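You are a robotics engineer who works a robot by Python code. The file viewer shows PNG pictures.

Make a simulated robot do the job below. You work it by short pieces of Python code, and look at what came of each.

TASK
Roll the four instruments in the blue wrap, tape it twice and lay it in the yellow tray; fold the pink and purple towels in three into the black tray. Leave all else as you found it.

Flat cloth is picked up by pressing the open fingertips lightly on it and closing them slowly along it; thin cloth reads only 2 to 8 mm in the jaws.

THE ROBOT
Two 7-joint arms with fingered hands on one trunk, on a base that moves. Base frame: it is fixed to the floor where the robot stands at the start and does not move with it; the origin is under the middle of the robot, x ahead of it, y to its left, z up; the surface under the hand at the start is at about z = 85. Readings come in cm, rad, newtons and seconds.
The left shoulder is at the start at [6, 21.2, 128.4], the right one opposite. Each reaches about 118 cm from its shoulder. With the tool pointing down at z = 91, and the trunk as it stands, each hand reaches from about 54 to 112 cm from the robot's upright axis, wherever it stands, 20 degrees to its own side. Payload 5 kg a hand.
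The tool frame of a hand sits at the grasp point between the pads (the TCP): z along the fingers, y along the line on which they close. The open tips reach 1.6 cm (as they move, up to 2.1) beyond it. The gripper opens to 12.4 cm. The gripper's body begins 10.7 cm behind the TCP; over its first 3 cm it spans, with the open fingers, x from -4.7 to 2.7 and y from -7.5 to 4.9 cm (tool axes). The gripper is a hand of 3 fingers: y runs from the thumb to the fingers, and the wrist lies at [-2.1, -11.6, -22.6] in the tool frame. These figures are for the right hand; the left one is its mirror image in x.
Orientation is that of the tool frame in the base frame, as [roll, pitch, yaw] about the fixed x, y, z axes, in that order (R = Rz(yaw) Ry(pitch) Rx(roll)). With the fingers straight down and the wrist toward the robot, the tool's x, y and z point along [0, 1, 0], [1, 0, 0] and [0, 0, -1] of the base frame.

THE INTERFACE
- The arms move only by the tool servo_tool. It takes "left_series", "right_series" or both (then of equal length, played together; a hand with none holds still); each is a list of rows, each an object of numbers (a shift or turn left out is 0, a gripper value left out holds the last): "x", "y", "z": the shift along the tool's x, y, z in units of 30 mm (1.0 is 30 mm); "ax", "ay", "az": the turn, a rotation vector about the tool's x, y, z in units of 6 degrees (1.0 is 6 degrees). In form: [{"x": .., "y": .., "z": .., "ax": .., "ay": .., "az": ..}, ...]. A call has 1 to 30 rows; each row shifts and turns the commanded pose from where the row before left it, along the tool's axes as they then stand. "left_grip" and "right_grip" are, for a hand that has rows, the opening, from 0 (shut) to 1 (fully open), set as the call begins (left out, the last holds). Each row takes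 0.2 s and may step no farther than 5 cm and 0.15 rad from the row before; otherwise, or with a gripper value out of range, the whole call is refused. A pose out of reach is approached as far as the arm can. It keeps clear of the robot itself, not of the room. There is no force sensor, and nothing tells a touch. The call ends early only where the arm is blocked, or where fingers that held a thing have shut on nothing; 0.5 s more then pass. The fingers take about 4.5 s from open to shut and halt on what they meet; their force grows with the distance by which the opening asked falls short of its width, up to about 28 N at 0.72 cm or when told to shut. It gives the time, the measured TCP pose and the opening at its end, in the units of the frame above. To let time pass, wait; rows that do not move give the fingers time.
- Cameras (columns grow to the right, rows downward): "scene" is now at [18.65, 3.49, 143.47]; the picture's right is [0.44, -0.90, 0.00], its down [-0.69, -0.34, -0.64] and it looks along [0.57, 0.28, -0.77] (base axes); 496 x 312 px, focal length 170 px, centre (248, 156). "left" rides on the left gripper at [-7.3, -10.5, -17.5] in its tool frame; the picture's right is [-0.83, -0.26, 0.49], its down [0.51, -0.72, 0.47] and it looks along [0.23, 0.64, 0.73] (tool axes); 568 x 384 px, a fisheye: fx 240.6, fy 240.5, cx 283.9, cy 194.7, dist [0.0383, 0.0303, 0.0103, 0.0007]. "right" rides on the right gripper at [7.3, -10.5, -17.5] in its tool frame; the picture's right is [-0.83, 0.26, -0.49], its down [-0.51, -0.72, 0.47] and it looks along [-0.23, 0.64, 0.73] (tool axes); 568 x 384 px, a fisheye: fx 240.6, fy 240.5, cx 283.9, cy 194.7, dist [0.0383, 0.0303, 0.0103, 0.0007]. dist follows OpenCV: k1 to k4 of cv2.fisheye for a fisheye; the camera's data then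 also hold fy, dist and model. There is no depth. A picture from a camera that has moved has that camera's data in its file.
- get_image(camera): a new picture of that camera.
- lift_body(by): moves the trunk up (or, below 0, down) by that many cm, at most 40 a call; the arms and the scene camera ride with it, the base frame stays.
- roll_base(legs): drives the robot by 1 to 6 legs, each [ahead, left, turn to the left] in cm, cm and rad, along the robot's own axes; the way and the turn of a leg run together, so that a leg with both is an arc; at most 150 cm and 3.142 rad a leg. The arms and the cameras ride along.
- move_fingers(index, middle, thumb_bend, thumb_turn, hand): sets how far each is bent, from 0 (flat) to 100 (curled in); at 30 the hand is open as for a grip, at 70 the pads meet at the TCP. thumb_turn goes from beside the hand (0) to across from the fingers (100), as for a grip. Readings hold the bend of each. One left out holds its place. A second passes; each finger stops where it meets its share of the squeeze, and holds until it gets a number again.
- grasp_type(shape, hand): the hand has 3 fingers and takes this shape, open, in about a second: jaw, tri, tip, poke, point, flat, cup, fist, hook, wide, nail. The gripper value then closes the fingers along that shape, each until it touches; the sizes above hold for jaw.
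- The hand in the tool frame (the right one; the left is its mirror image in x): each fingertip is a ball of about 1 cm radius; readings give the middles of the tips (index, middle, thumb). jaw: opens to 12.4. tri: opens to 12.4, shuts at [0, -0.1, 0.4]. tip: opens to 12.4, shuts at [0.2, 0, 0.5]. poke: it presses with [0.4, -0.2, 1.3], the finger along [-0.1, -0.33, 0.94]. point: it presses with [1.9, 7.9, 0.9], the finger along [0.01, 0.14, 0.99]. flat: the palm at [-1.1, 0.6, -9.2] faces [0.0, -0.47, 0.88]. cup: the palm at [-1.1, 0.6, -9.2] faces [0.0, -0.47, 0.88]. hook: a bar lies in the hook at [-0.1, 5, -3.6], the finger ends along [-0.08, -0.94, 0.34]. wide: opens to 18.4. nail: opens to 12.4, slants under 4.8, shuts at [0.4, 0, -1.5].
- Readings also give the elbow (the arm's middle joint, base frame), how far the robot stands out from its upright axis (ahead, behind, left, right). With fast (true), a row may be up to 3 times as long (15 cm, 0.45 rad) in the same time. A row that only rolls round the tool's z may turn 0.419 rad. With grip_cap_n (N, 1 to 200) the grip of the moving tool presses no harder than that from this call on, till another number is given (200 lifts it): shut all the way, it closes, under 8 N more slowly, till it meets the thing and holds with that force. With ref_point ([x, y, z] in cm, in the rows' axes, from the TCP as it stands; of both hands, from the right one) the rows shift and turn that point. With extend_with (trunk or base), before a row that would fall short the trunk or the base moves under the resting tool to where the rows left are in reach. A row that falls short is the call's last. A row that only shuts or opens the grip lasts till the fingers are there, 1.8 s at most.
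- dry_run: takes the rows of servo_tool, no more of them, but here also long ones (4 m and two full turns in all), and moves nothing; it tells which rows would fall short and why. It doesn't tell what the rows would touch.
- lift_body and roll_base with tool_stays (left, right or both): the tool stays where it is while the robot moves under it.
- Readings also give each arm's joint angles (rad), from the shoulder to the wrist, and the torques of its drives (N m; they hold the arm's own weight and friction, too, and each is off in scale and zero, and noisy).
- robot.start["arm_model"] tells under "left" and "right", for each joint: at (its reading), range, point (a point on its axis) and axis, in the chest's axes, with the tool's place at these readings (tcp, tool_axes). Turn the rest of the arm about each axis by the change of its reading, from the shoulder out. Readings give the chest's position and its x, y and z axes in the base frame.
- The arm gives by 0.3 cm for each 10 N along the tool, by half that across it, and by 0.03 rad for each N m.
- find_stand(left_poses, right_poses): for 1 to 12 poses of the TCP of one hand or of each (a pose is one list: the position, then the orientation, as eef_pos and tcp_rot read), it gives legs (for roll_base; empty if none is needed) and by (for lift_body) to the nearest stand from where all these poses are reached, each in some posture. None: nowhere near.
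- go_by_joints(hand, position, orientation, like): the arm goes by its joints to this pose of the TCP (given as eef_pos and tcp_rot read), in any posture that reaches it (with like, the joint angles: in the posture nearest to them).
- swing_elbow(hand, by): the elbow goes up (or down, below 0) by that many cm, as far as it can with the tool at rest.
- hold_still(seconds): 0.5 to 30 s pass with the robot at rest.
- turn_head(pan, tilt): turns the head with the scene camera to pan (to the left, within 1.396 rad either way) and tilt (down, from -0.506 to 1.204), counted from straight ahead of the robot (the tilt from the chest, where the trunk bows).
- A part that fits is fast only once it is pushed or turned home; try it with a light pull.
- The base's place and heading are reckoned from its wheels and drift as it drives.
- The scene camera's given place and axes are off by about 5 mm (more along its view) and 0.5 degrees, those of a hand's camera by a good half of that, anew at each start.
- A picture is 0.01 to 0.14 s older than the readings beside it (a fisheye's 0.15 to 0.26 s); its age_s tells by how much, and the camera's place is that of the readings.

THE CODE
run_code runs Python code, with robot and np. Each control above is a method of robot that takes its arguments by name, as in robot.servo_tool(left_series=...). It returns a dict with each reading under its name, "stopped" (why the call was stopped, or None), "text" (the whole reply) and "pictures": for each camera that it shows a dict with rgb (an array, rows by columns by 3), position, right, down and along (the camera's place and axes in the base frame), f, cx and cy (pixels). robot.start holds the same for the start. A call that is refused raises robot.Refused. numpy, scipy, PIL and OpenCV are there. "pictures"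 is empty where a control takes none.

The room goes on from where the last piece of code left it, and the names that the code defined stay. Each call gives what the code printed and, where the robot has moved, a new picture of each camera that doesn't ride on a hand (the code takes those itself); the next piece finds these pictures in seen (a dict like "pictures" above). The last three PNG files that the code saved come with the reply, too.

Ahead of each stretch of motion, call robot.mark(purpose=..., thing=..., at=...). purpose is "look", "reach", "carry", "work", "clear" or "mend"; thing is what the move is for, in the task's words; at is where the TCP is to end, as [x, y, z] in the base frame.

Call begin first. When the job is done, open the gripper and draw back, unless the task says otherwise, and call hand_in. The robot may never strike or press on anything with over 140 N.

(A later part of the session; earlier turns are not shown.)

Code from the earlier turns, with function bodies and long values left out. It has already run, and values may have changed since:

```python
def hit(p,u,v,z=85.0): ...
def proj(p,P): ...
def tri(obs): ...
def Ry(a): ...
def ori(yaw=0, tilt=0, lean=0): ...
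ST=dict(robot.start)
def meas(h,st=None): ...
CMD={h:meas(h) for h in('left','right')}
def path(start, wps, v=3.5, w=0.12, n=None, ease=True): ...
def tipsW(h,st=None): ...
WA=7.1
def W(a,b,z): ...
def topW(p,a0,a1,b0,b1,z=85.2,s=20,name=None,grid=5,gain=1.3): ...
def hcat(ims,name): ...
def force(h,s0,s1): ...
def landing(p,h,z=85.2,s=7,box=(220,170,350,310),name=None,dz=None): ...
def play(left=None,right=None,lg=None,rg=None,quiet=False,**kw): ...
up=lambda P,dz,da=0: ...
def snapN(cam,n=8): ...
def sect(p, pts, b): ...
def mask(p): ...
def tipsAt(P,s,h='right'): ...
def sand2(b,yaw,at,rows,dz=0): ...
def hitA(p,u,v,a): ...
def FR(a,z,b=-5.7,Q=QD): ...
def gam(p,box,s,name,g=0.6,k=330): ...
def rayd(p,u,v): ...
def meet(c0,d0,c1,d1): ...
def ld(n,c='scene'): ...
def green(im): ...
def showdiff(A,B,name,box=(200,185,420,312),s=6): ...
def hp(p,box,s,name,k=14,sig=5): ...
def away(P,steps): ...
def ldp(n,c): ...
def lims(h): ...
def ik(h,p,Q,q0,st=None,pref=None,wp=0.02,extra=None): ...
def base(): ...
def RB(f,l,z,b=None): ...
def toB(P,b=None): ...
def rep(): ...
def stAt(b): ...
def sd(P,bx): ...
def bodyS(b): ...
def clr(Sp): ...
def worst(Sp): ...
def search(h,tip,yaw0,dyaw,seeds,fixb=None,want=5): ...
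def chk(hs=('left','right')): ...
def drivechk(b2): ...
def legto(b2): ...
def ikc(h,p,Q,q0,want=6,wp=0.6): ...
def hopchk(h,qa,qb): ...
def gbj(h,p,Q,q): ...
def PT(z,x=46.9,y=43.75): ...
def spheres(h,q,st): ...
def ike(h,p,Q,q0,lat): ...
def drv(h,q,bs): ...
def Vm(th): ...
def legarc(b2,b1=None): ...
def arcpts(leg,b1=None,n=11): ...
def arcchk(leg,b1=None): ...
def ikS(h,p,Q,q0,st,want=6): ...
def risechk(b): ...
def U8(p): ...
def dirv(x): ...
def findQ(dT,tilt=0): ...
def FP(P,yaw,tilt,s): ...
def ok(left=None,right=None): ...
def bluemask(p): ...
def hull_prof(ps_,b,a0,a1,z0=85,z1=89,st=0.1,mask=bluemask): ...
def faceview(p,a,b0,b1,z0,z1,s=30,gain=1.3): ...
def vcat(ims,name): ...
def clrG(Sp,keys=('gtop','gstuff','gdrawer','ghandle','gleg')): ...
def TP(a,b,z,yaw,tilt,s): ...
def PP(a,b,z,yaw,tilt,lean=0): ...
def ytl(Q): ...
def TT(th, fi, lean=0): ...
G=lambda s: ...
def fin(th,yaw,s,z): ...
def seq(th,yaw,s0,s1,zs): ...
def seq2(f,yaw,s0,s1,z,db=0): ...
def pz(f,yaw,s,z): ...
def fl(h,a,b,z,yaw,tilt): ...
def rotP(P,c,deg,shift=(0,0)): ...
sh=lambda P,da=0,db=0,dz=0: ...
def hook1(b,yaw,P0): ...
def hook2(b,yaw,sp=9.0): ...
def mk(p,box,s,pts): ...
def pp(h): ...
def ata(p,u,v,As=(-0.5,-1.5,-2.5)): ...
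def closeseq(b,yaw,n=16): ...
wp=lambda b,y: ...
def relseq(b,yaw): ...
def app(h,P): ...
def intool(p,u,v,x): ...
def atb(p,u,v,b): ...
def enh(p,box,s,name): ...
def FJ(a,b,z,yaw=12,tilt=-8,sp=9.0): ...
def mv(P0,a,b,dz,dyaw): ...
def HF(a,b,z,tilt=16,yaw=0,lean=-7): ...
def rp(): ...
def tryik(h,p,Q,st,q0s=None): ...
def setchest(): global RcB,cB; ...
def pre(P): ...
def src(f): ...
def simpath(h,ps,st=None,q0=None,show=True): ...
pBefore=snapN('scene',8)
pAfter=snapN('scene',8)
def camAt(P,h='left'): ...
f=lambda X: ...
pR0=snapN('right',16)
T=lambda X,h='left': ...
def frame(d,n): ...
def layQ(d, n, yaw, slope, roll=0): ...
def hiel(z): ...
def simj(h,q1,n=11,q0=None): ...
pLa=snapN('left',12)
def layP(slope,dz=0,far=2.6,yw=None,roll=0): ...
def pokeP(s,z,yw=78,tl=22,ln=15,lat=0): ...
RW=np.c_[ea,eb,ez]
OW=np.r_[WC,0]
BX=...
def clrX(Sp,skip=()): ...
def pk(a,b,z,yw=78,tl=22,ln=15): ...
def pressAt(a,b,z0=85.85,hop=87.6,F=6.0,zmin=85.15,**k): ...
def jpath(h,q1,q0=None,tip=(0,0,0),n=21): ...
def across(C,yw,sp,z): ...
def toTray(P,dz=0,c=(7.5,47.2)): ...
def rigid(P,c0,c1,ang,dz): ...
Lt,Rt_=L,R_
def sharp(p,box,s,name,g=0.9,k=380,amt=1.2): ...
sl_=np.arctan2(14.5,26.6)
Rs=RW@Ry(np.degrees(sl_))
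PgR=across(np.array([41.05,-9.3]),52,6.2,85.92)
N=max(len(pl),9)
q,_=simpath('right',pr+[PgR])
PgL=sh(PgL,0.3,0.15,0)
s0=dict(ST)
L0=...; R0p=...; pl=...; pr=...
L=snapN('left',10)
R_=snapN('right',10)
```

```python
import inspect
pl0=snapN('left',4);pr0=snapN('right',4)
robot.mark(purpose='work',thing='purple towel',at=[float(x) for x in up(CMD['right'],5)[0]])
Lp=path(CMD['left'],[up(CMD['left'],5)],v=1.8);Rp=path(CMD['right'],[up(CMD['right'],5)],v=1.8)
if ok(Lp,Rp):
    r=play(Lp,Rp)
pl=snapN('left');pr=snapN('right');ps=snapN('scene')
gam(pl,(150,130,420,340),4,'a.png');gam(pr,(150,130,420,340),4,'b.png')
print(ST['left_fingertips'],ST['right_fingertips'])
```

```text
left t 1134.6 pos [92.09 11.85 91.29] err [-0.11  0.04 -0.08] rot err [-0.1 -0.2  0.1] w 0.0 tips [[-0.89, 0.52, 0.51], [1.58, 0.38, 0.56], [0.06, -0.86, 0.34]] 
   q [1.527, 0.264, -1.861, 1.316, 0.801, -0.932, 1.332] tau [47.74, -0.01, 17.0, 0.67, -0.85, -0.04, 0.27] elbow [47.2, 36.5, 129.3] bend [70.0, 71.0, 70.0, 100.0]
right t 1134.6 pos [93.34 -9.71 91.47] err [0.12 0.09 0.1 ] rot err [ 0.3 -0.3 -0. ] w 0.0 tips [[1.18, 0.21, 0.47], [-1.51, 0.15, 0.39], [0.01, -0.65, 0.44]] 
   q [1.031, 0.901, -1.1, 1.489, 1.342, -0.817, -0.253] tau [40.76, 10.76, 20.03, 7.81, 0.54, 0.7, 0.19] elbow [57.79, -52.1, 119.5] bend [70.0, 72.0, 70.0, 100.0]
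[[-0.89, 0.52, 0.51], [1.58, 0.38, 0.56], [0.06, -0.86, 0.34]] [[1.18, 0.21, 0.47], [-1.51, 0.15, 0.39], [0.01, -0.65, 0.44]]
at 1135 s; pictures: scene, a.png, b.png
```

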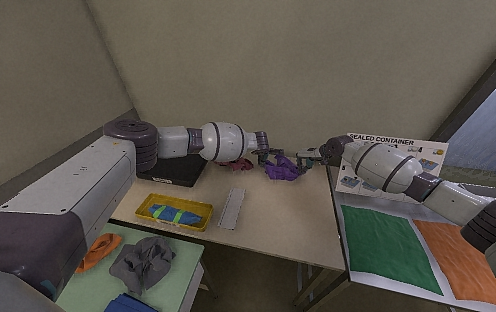

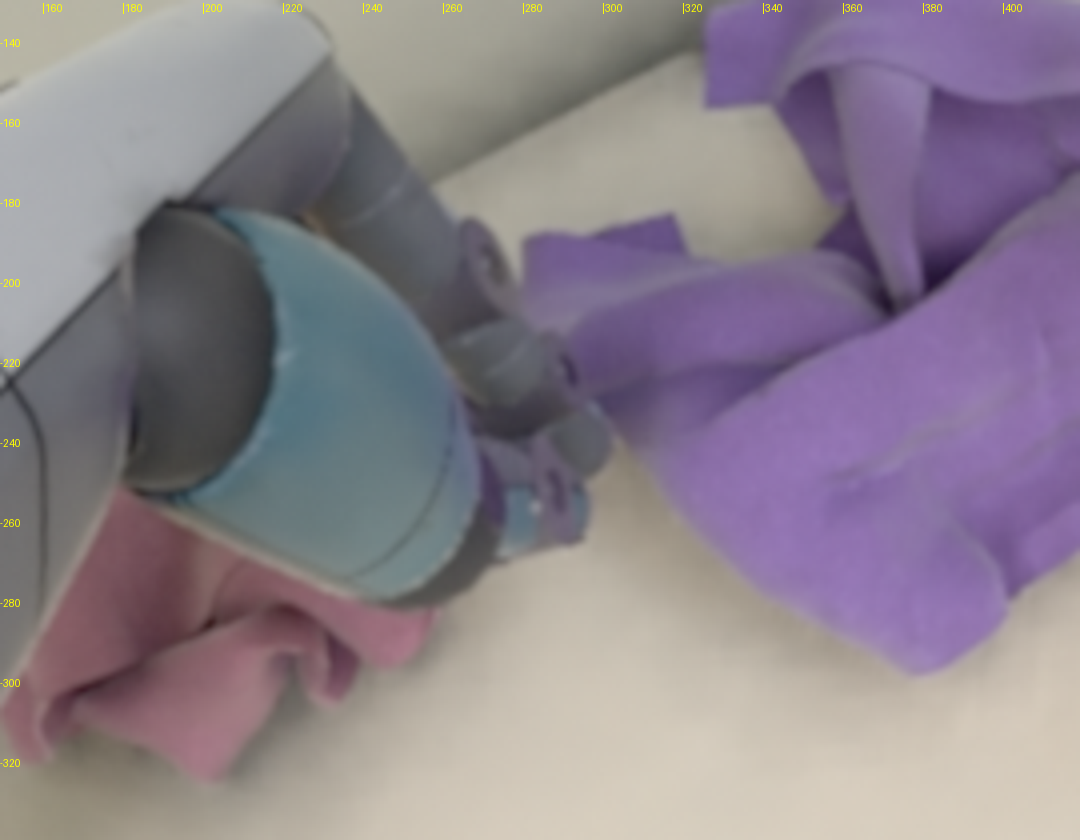

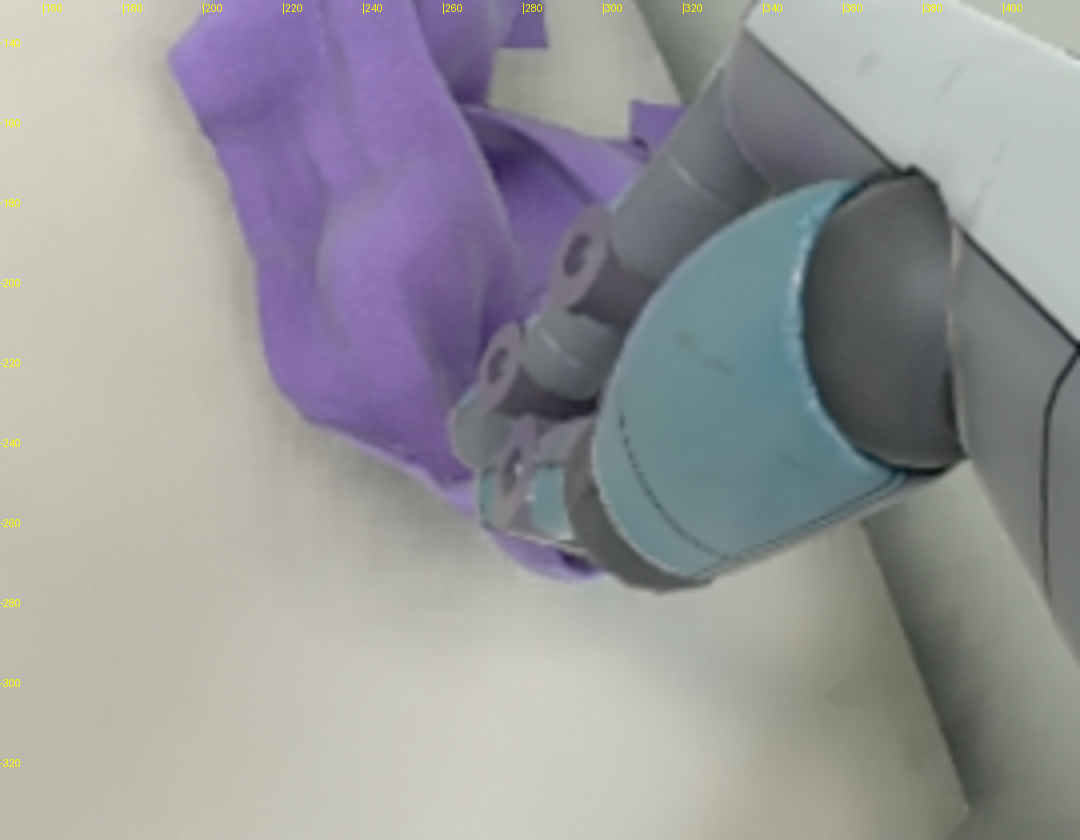

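```python
A=gam(pl0,(150,100,450,340),2,'tmp.png');B=gam(pl,(150,100,450,340),2,'tmp.png');hcat([A,B],'a.png')
A=gam(pr0,(120,100,420,340),2,'tmp.png');B=gam(pr,(120,100,420,340),2,'tmp.png');hcat([A,B],'b.png')
sharp(ps,(220,125,340,200),9,'c.png')
```

```text
at 1135 s; pictures: tmp.png, b.png, c.png
```

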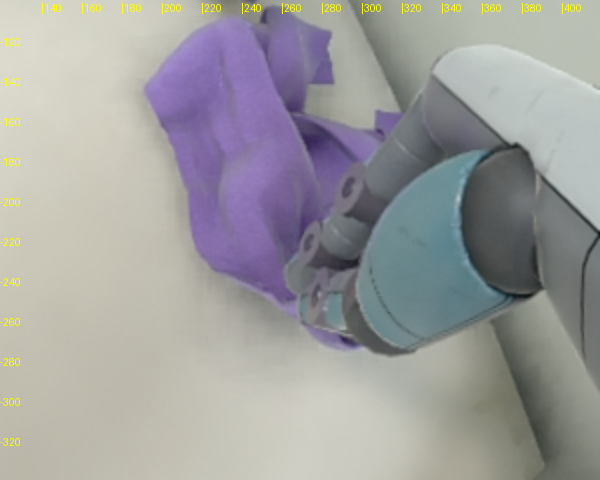

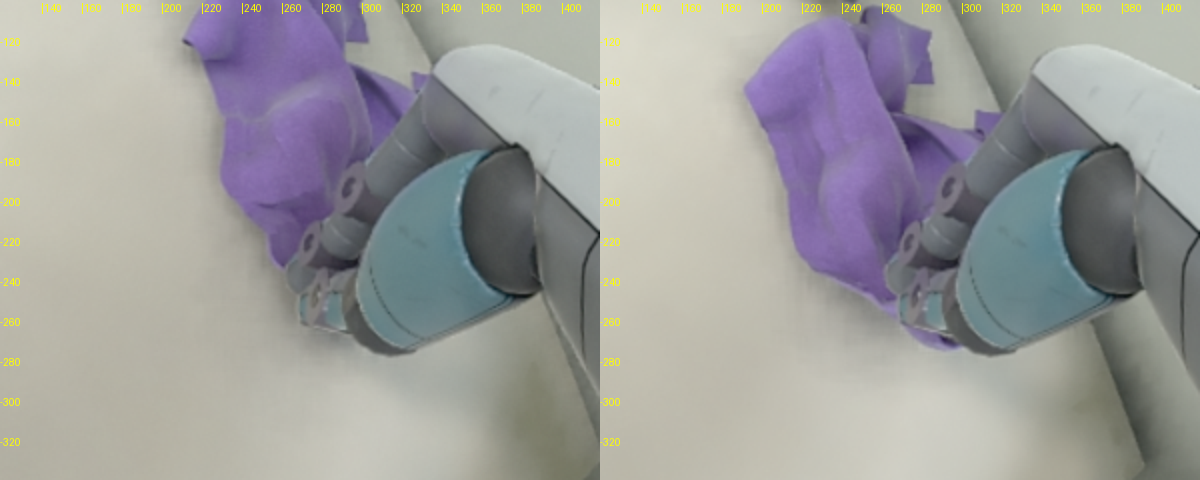

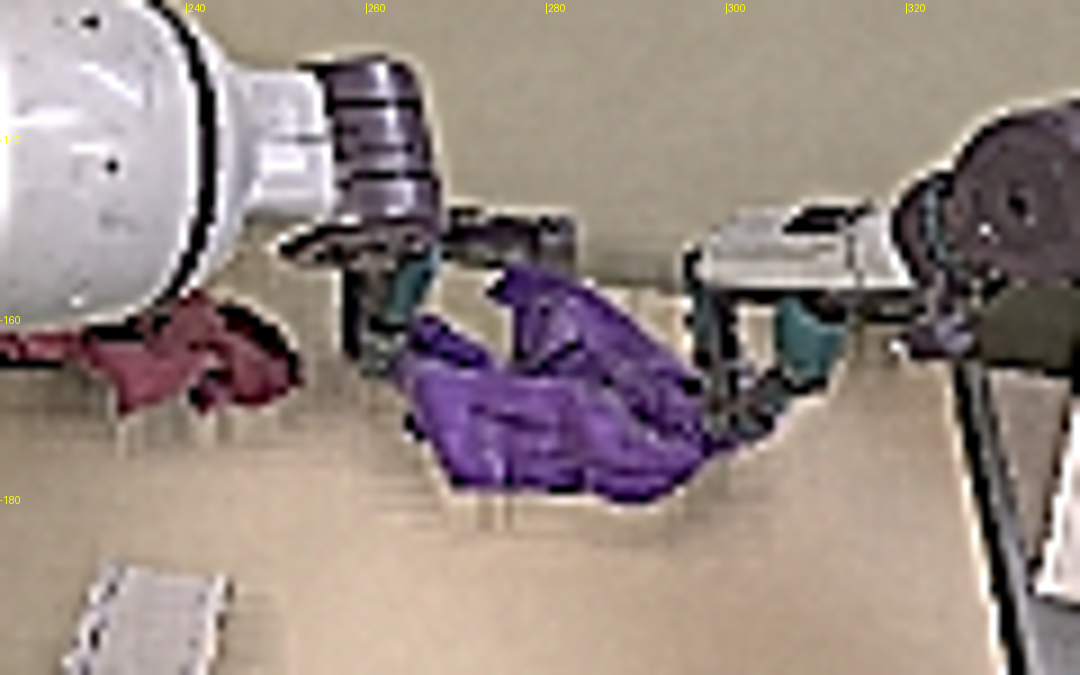

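```python
A=topW(U8(pr0),32,60,-16,18,85.6,16,gain=1.6);B=topW(U8(pr),32,60,-16,18,85.6,16,gain=1.6);hcat([A,B],'a.png')
A=topW(U8(pl0),32,60,-12,22,85.6,16,gain=1.6);B=topW(U8(pl),32,60,-12,22,85.6,16,gain=1.6);hcat([A,B],'b.png')
A=sharp(pl,(240,170,340,290),7,'tmp.png',g=0.7,k=350);B=sharp(pr,(230,190,330,300),7,'tmp.png',g=0.7,k=350);hcat([A,B],'c.png')
import os;os.remove('tmp.png')
```

```text
at 1135 s; pictures: a.png, b.png, c.png
```

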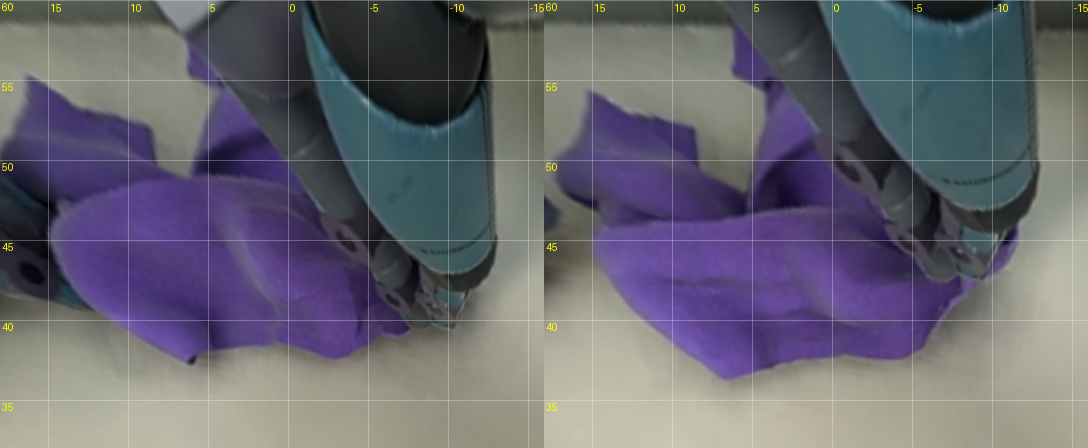

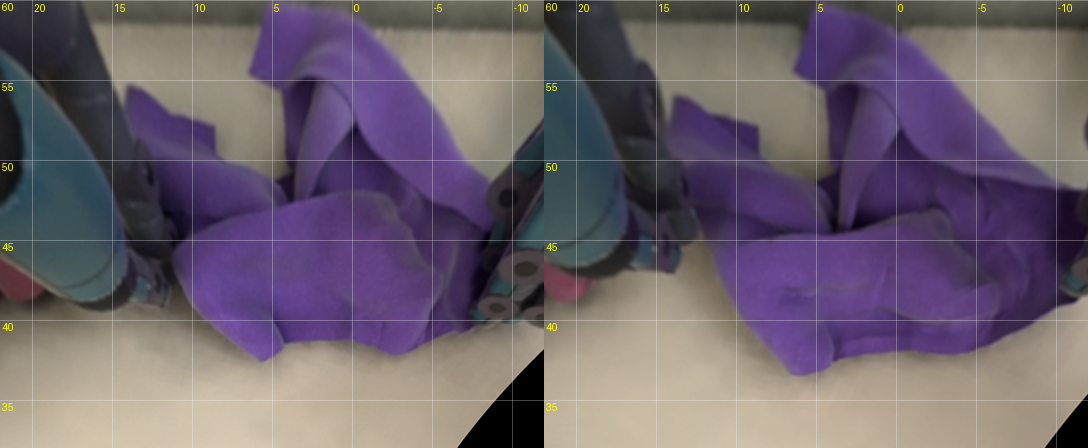

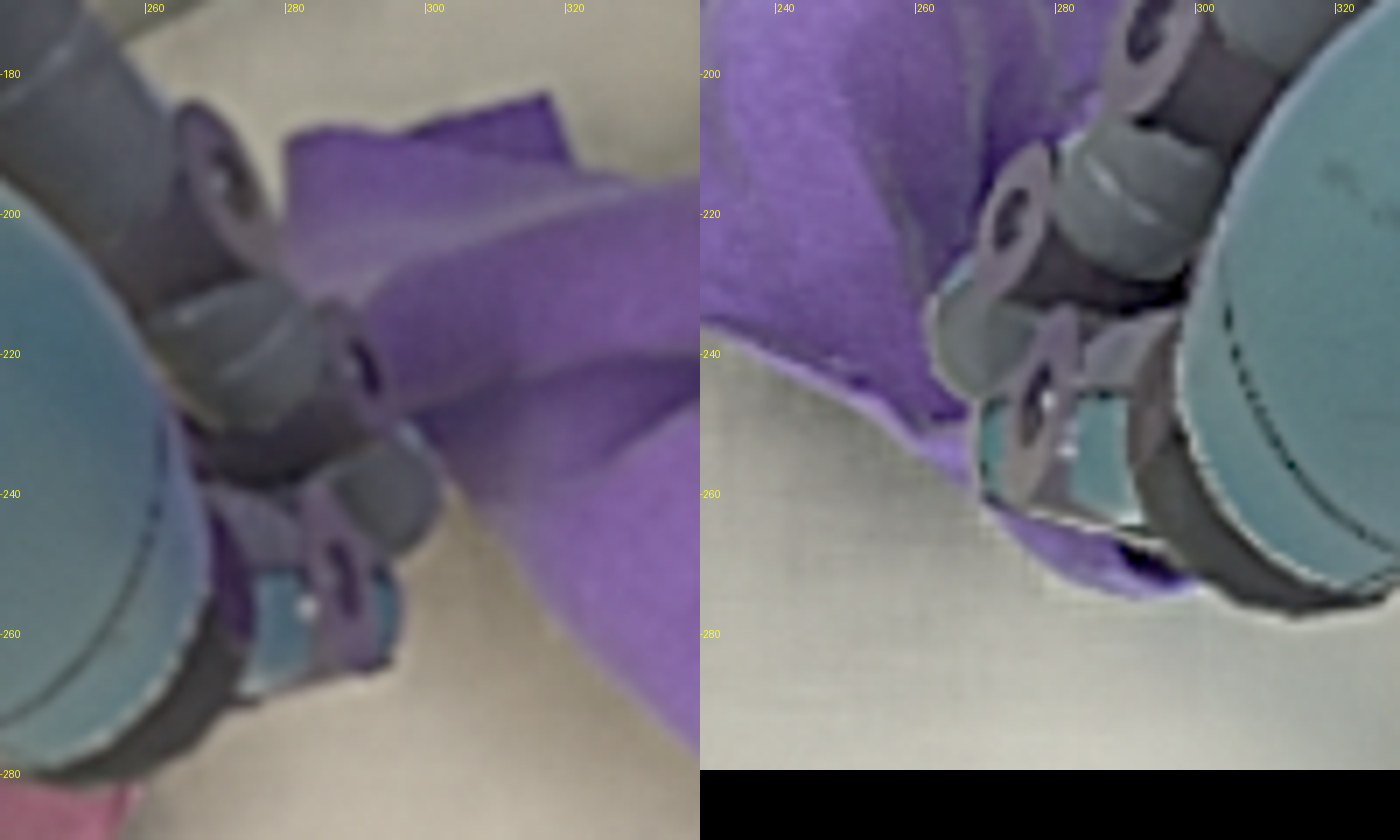

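```python
u,v=proj(pl,meas('right')[0]);print(u,v);u=int(u);v=int(v)
sharp(pl,(max(0,u-140),max(0,v-90),min(568,u+60),min(384,v+70)),6,'a.png',g=0.7,k=350)
u,v=proj(pr,meas('left')[0]);print(u,v);u=int(u);v=int(v)
sharp(pr,(max(0,u-70),max(0,v-60),min(568,u+110),min(384,v+90)),6,'b.png',g=0.7,k=350)
```

```text
520.6178190586941 146.74345720922707
244.69454819059922 88.87382043814344
at 1135 s; pictures: a.png, b.png
```

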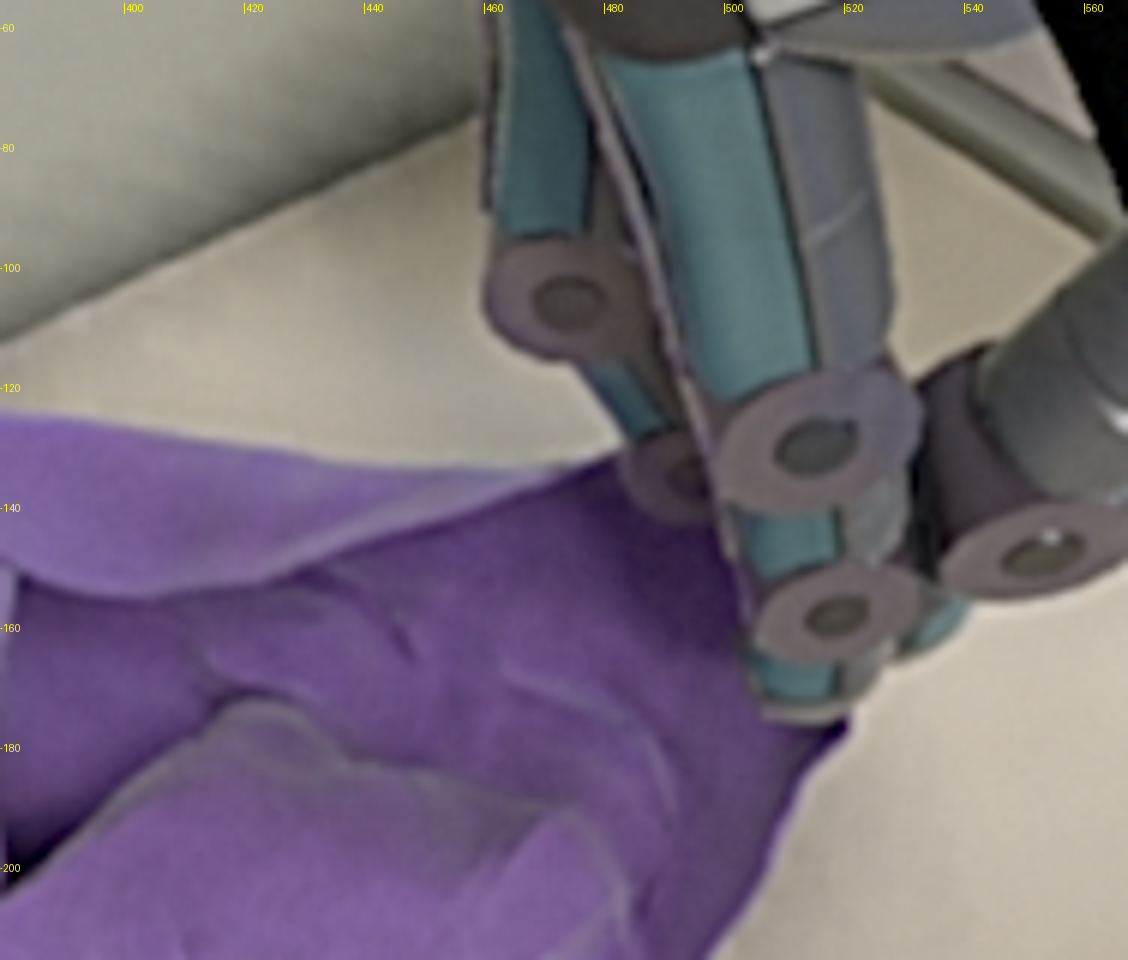

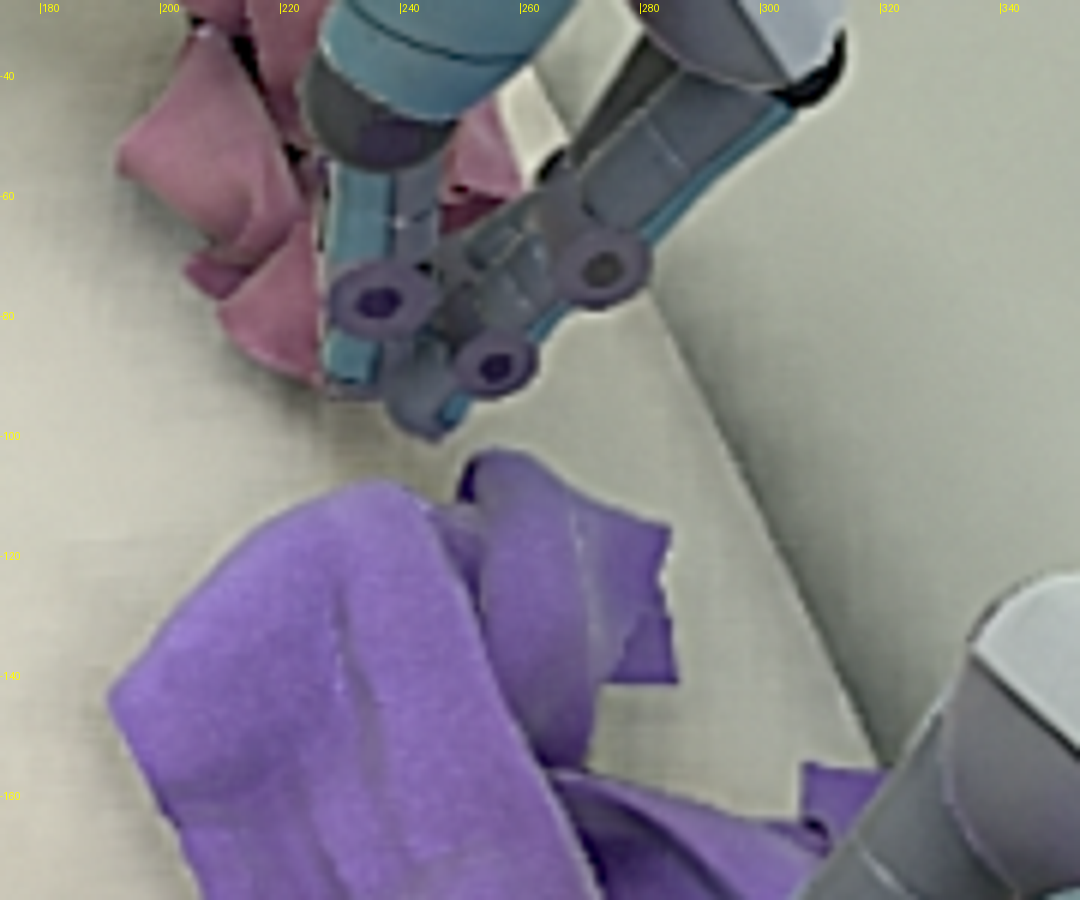

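```python
print(ST['time'], f(CMD['left'][0]), f(CMD['right'][0]), ytl(CMD['right'][1]))
Rg=(W(27,-14,98),ori(WA+45,0,0))
Lg=(W(42,9,101),ori(WA+0,0,0))
Rp=path(CMD['right'],[(W(37,-11,96),ori(WA+50,0,0)),Rg],v=2.0)
Lp=path(CMD['left'],[(W(42.7,12,98),ori(WA+4,0,0)),Lg],n=len(Rp))
for h,ps in(('left',Lp),('right',Rp)):
    q,o=simpath(h,ps);print(clrX(spheres(h,q,ST)[0]))
robot.mark(purpose='work',thing='purple towel',at=[float(x) for x in Rg[0]])
if ok(Lp,Rp):
    r=play(Lp,Rp,lg=G(7.5))
pl=snapN('left');pr=snapN('right');ps=snapN('scene')
gam(pl,(130,20,568,384),2,'a.png',0.7,340);gam(pr,(60,0,498,364),2,'b.png',0.7,340);sharp(ps,(220,125,340,215),9,'c.png')
```

```text
1134.6 [42.89 12.25 91.37] [41.05 -9.31 91.37] (np.float64(52.0), np.float64(0.9), np.float64(0.0))
left max e 0.0 max a 0.0 min clr (34.0, 'gstuff', 6) end q [ 1.64  0.27 -1.81  1.41  0.95 -0.99  1.19] elbow [48.0, 37.0, 135.0]
(10.8, 'wall', 13)
right max e 0.0 max a 0.0 min clr (53.5, 'gtop', 13) end q [ 0.95  1.22 -1.08  1.98  1.15 -0.84  0.2 ] elbow [50.0, -63.0, 126.0]
(13.0, 'table', 12)
left t 1137.4 pos [ 91.64   8.52 100.96] err [-0.1   0.04 -0.04] rot err [ 0.2  0.1 -0.1] w 5.3 tips [[-0.82, 3.73, 0.49], [1.66, 3.76, 0.53], [0.04, -3.73, 0.38]] 
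   q [1.653, 0.272, -1.826, 1.41, 0.956, -0.983, 1.196] tau [45.0, -0.83, 18.49, -1.85, -0.75, 0.56, 0.27] elbow [47.69, 37.11, 135.2] bend [52.0, 53.0, 54.0, 100.0]
right t 1137.4 pos [ 79.98 -16.28  98.07] err [0.07 0.03 0.07] rot err [ 0.4 -0.2 -0.1] w 0.0 tips [[1.18, 0.21, 0.47], [-1.51, 0.15, 0.39], [0.01, -0.65, 0.44]] 
   q [0.949, 1.218, -1.079, 1.984, 1.148, -0.827, 0.199] tau [29.0, 13.15, 18.59, 5.76, 0.09, 0.97, 0.26] elbow [50.3, -63.59, 126.01] bend [70.0, 72.0, 70.0, 100.0]
at 1138 s; pictures: scene, a.png, b.png, c.png
```

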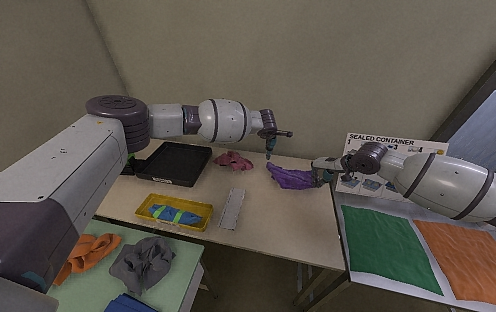

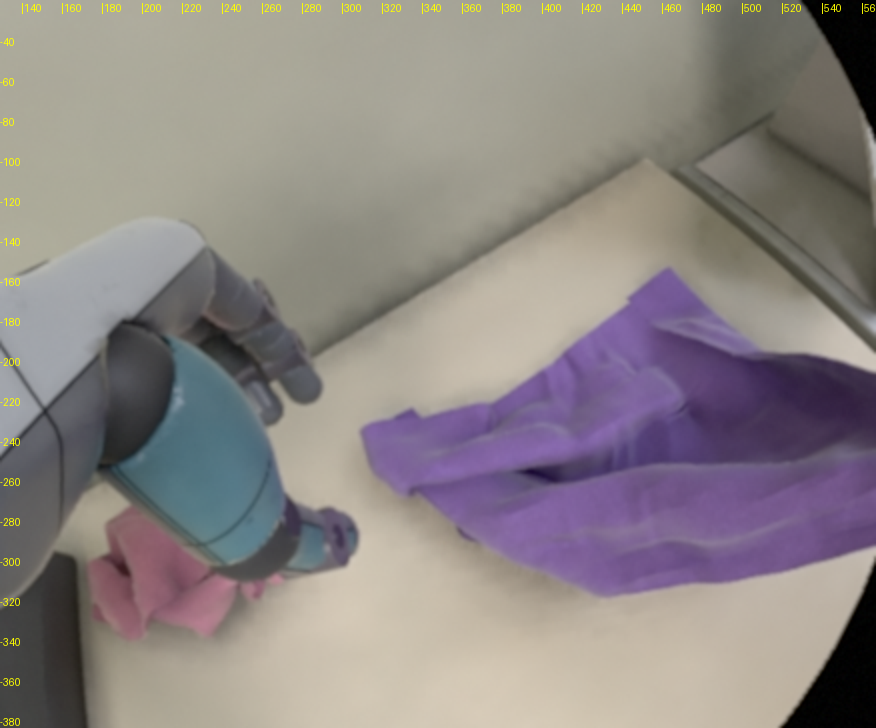

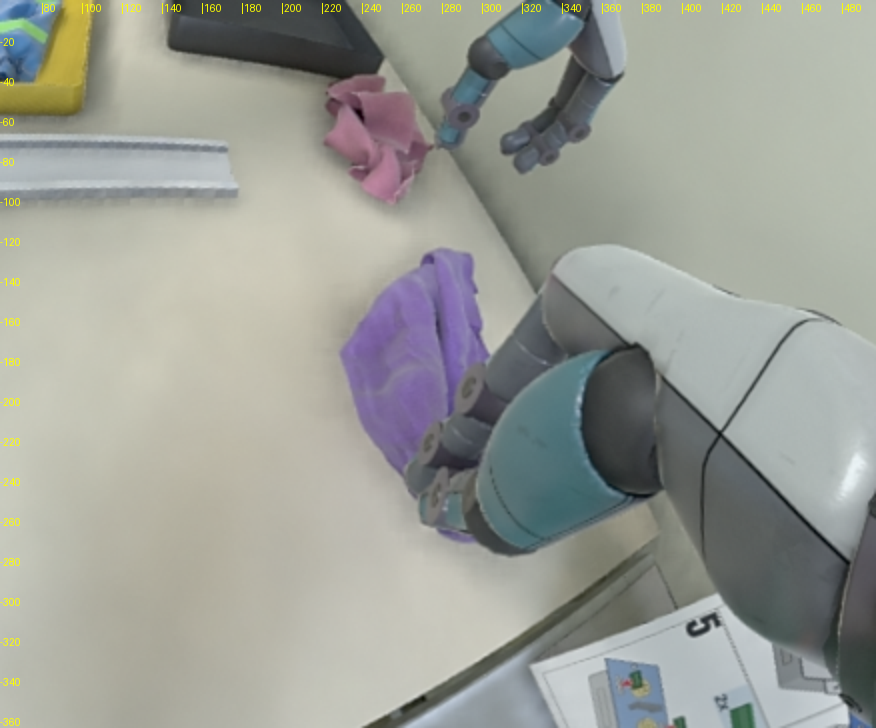

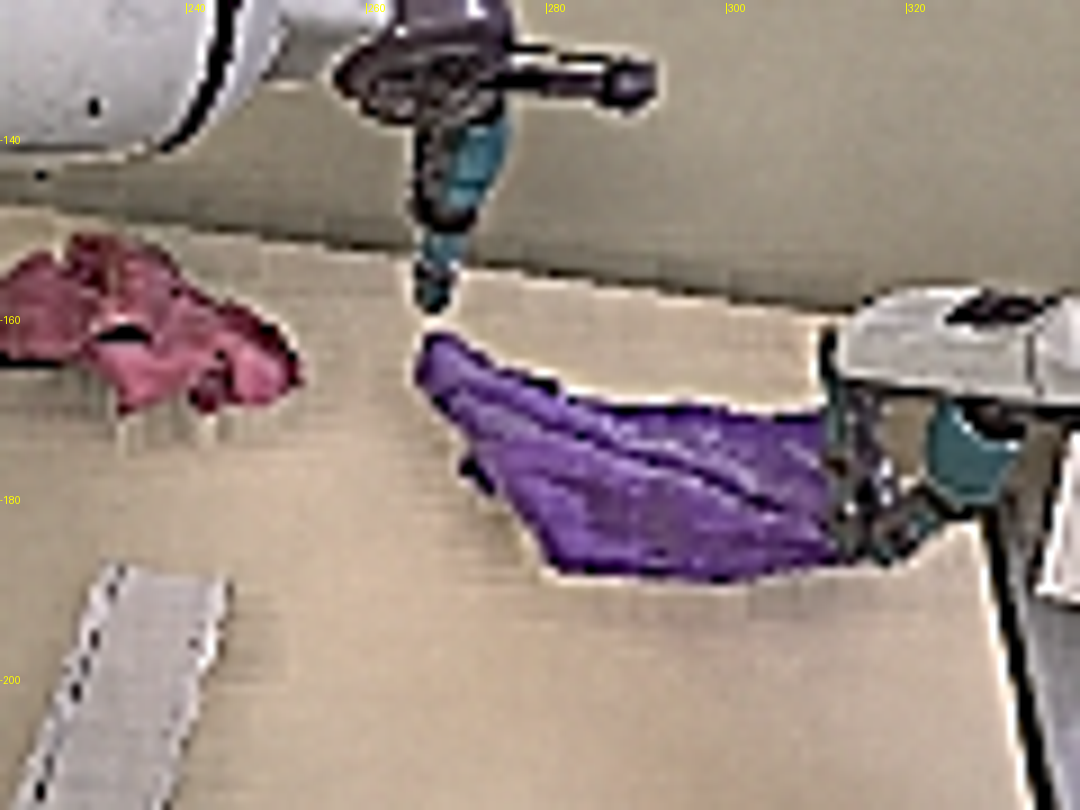

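```python
topW(U8(pl),26,58,-22,18,85.3,26,'a.png',gain=1.7)
sharp(pl,(400,130,568,270),7,'b.png',g=0.75,k=370,amt=1.5)
sharp(pl,(295,195,445,325),7,'c.png',g=0.75,k=370,amt=1.5)
print(f(hit(pl,463.5,152.5,85.3)),f(hit(pl,443,168,85.3)),f(hit(pl,336,223.5,85.3)),f(hit(pl,309,233,85.3)))
```

```text
[ 48.51 -17.13  85.3 ] [ 48.22 -12.76  85.3 ] [49.61  5.89 85.3 ] [50.51 10.51 85.3 ]
at 1138 s; pictures: a.png, b.png, c.png
```

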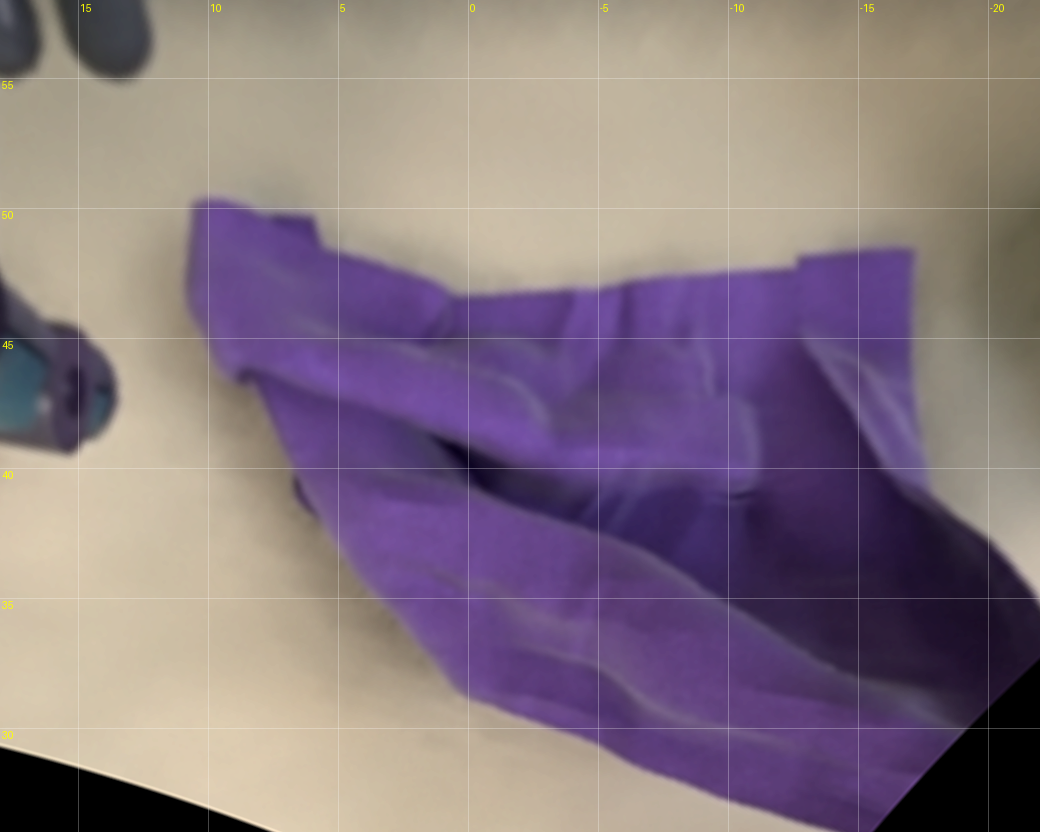

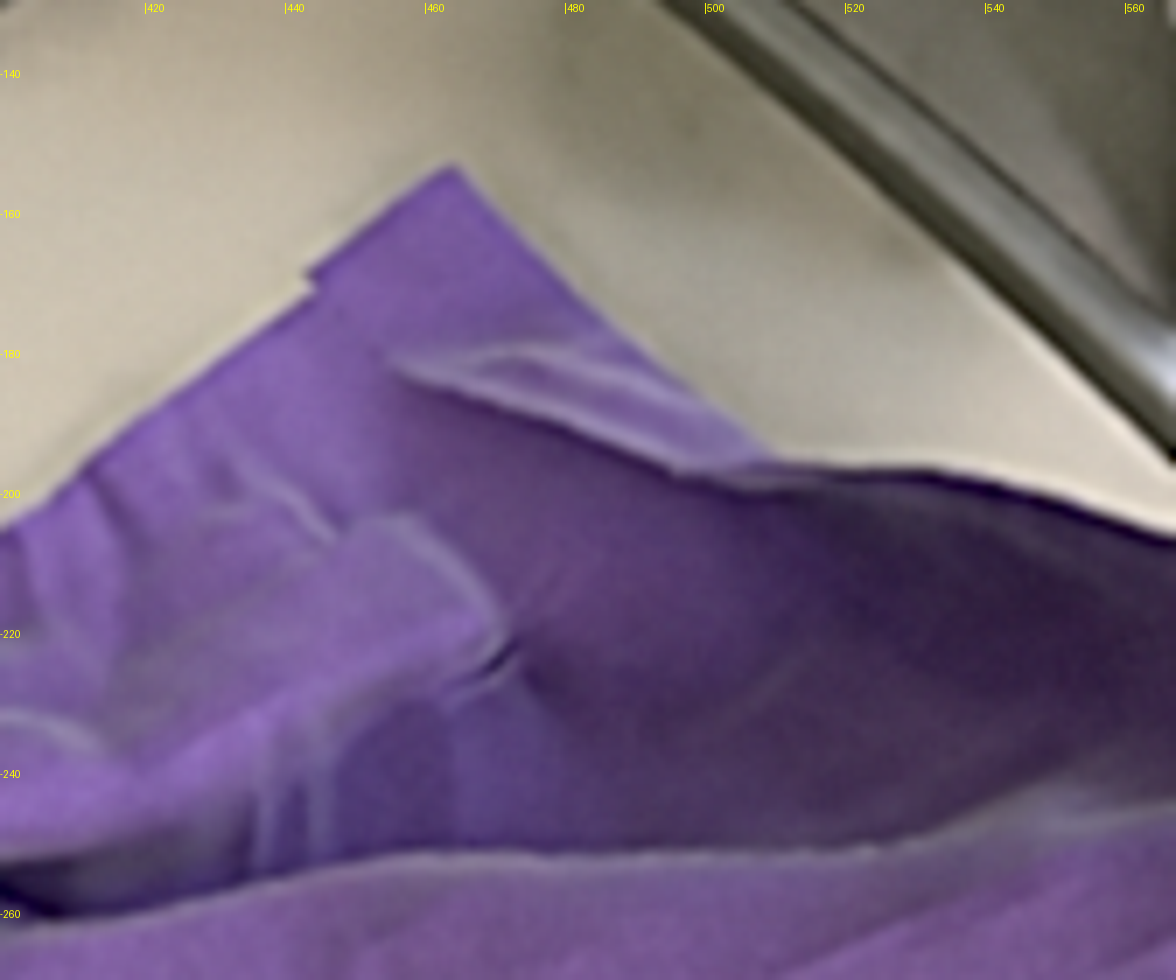

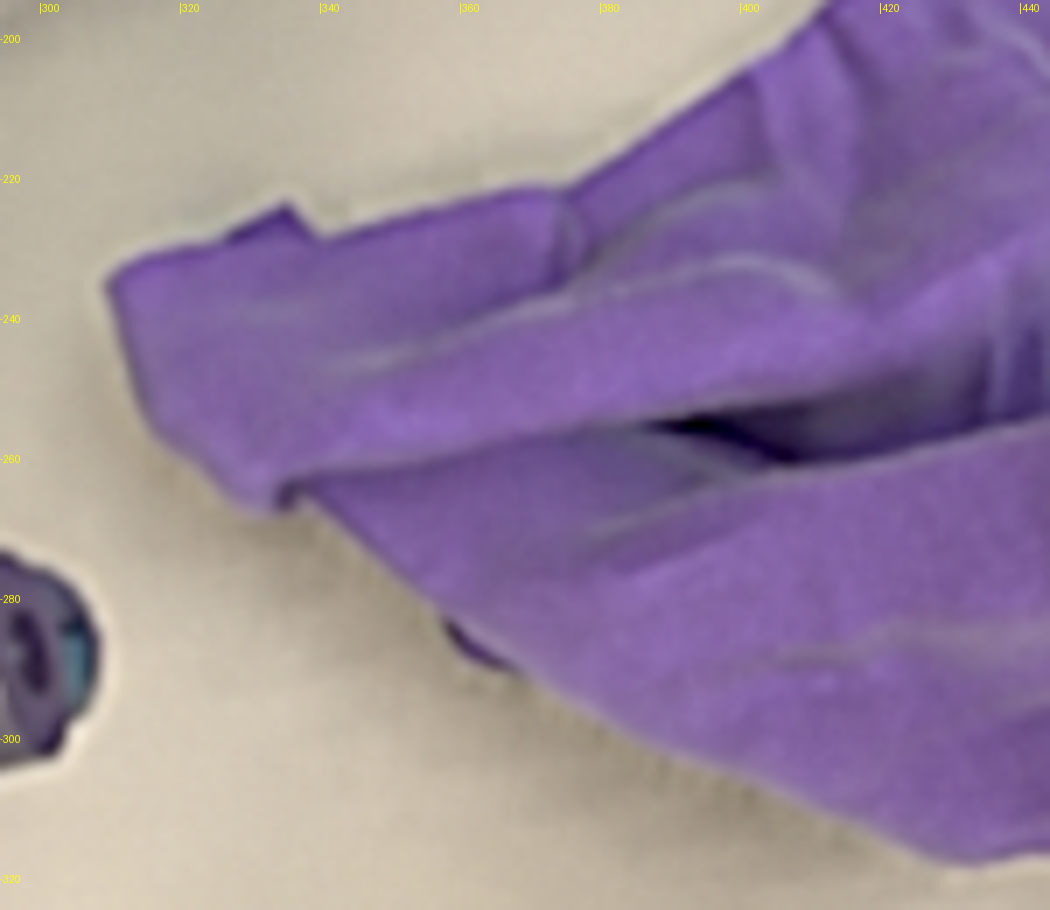

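```python
Rg=(W(29,-7,131),ori(WA+35,10,25))
Lg=(W(27,15,108),ori(WA+10,0,-40))
Rp=path(CMD['right'],[(W(31,-11,112),ori(WA+42,3,10)),Rg],v=3.0)
Lp=path(CMD['left'],[(W(36,13,105),ori(WA+5,0,-18)),Lg],n=len(Rp))
for h,ps in(('left',Lp),('right',Rp)):
    q,o=simpath(h,ps);Sp,t,Rt=spheres(h,q,ST);print(clrX(Sp));print(lims(h))
print(ok(Lp,Rp),len(Rp),len(Lp))
c=camAt(Lg,'left');print(f(c['position']),[proj(c,W(29,-7,z)).round() for z in(131,115,103,90)])
print([proj(ps if False else seen['scene'],W(29,-7,z)).round() for z in(131,115,103,90)] if 'scene' in seen else None)
```

```text
left max e 0.0 max a 0.0 min clr (32.3, 'gstuff', 7) end q [ 1.45  0.82 -1.59  1.98  0.78 -0.68  1.68] elbow [28.0, 54.0, 130.0]
(20.8, 'rack', 12)
(array([-1.09192, -0.34143, -2.50563,  0.09491, -2.80234, -1.94713,
       -2.94197]), array([2.90706, 2.50563, 2.50563, 2.45327, 2.80234, 1.94713, 2.94197]))
right max e 0.0 max a 0.0 min clr (54.0, 'gtop', 12) end q [ 1.28  1.18 -0.83  1.97  1.6  -1.05  0.52] elbow [54.0, -61.0, 132.0]
(23.3, 'wall', 15)
(array([-1.09192, -0.34143, -2.50563,  0.09491, -2.80234, -1.94713,
       -2.94197]), array([2.90706, 2.50563, 2.50563, 2.45327, 2.80234, 1.94713, 2.94197]))
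True 15 15
[ 15.64  18.7  126.1 ] [array([590.,  46.]), array([485., 186.]), array([429., 246.]), array([387., 285.])]
[array([322., 112.]), array([310., 150.]), array([304., 172.]), array([298., 191.])]
at 1138 s; pictures: scene
```

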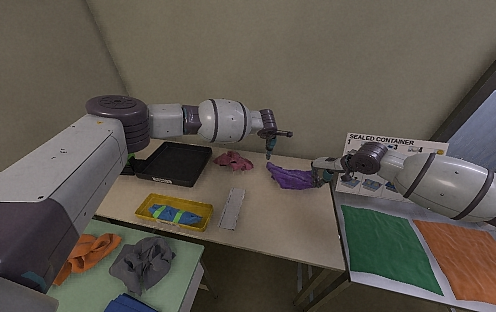

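```python
robot.mark(purpose='work',thing='purple towel',at=[float(x) for x in Rg[0]])
r=play(Lp,Rp)
import time
time.sleep(1.0)
pl=snapN('left');pr=snapN('right');ps=snapN('scene')
gam(pl,(240,20,568,384),3,'a.png',0.7,340);gam(pr,(120,100,420,384),3,'b.png',0.7,340);sharp(ps,(240,90,370,215),8,'c.png')
```

```text
left t 1141.0 pos [ 75.99  12.43 108.01] err [-0.09 -0.01  0.01] rot err [ 0.1 -0.  -0.1] w 5.3 tips [[-0.82, 3.73, 0.49], [1.56, 3.76, 0.4], [0.04, -3.73, 0.38]] 
   q [1.456, 0.817, -1.593, 1.981, 0.782, -0.675, 1.682] tau [35.96, 2.43, 20.19, 1.34, -0.67, 1.23, 0.19] elbow [28.09, 54.38, 129.6] bend [52.0, 53.0, 54.0, 100.0]
right t 1141.0 pos [ 80.99  -9.34 131.07] err [ 0.02 -0.24  0.07] rot err [ 0.4 -0.2 -0.1] w 0.0 tips [[1.18, 0.21, 0.47], [-1.51, 0.15, 0.39], [0.01, -0.65, 0.44]] 
   q [1.269, 1.183, -0.822, 1.972, 1.604, -1.047, 0.52] tau [31.78, 8.45, 19.5, 0.18, 0.37, 1.26, 0.16] elbow [54.01, -61.71, 131.71] bend [70.0, 72.0, 70.0, 100.0]
at 1145 s; pictures: scene, a.png, b.png, c.png
```

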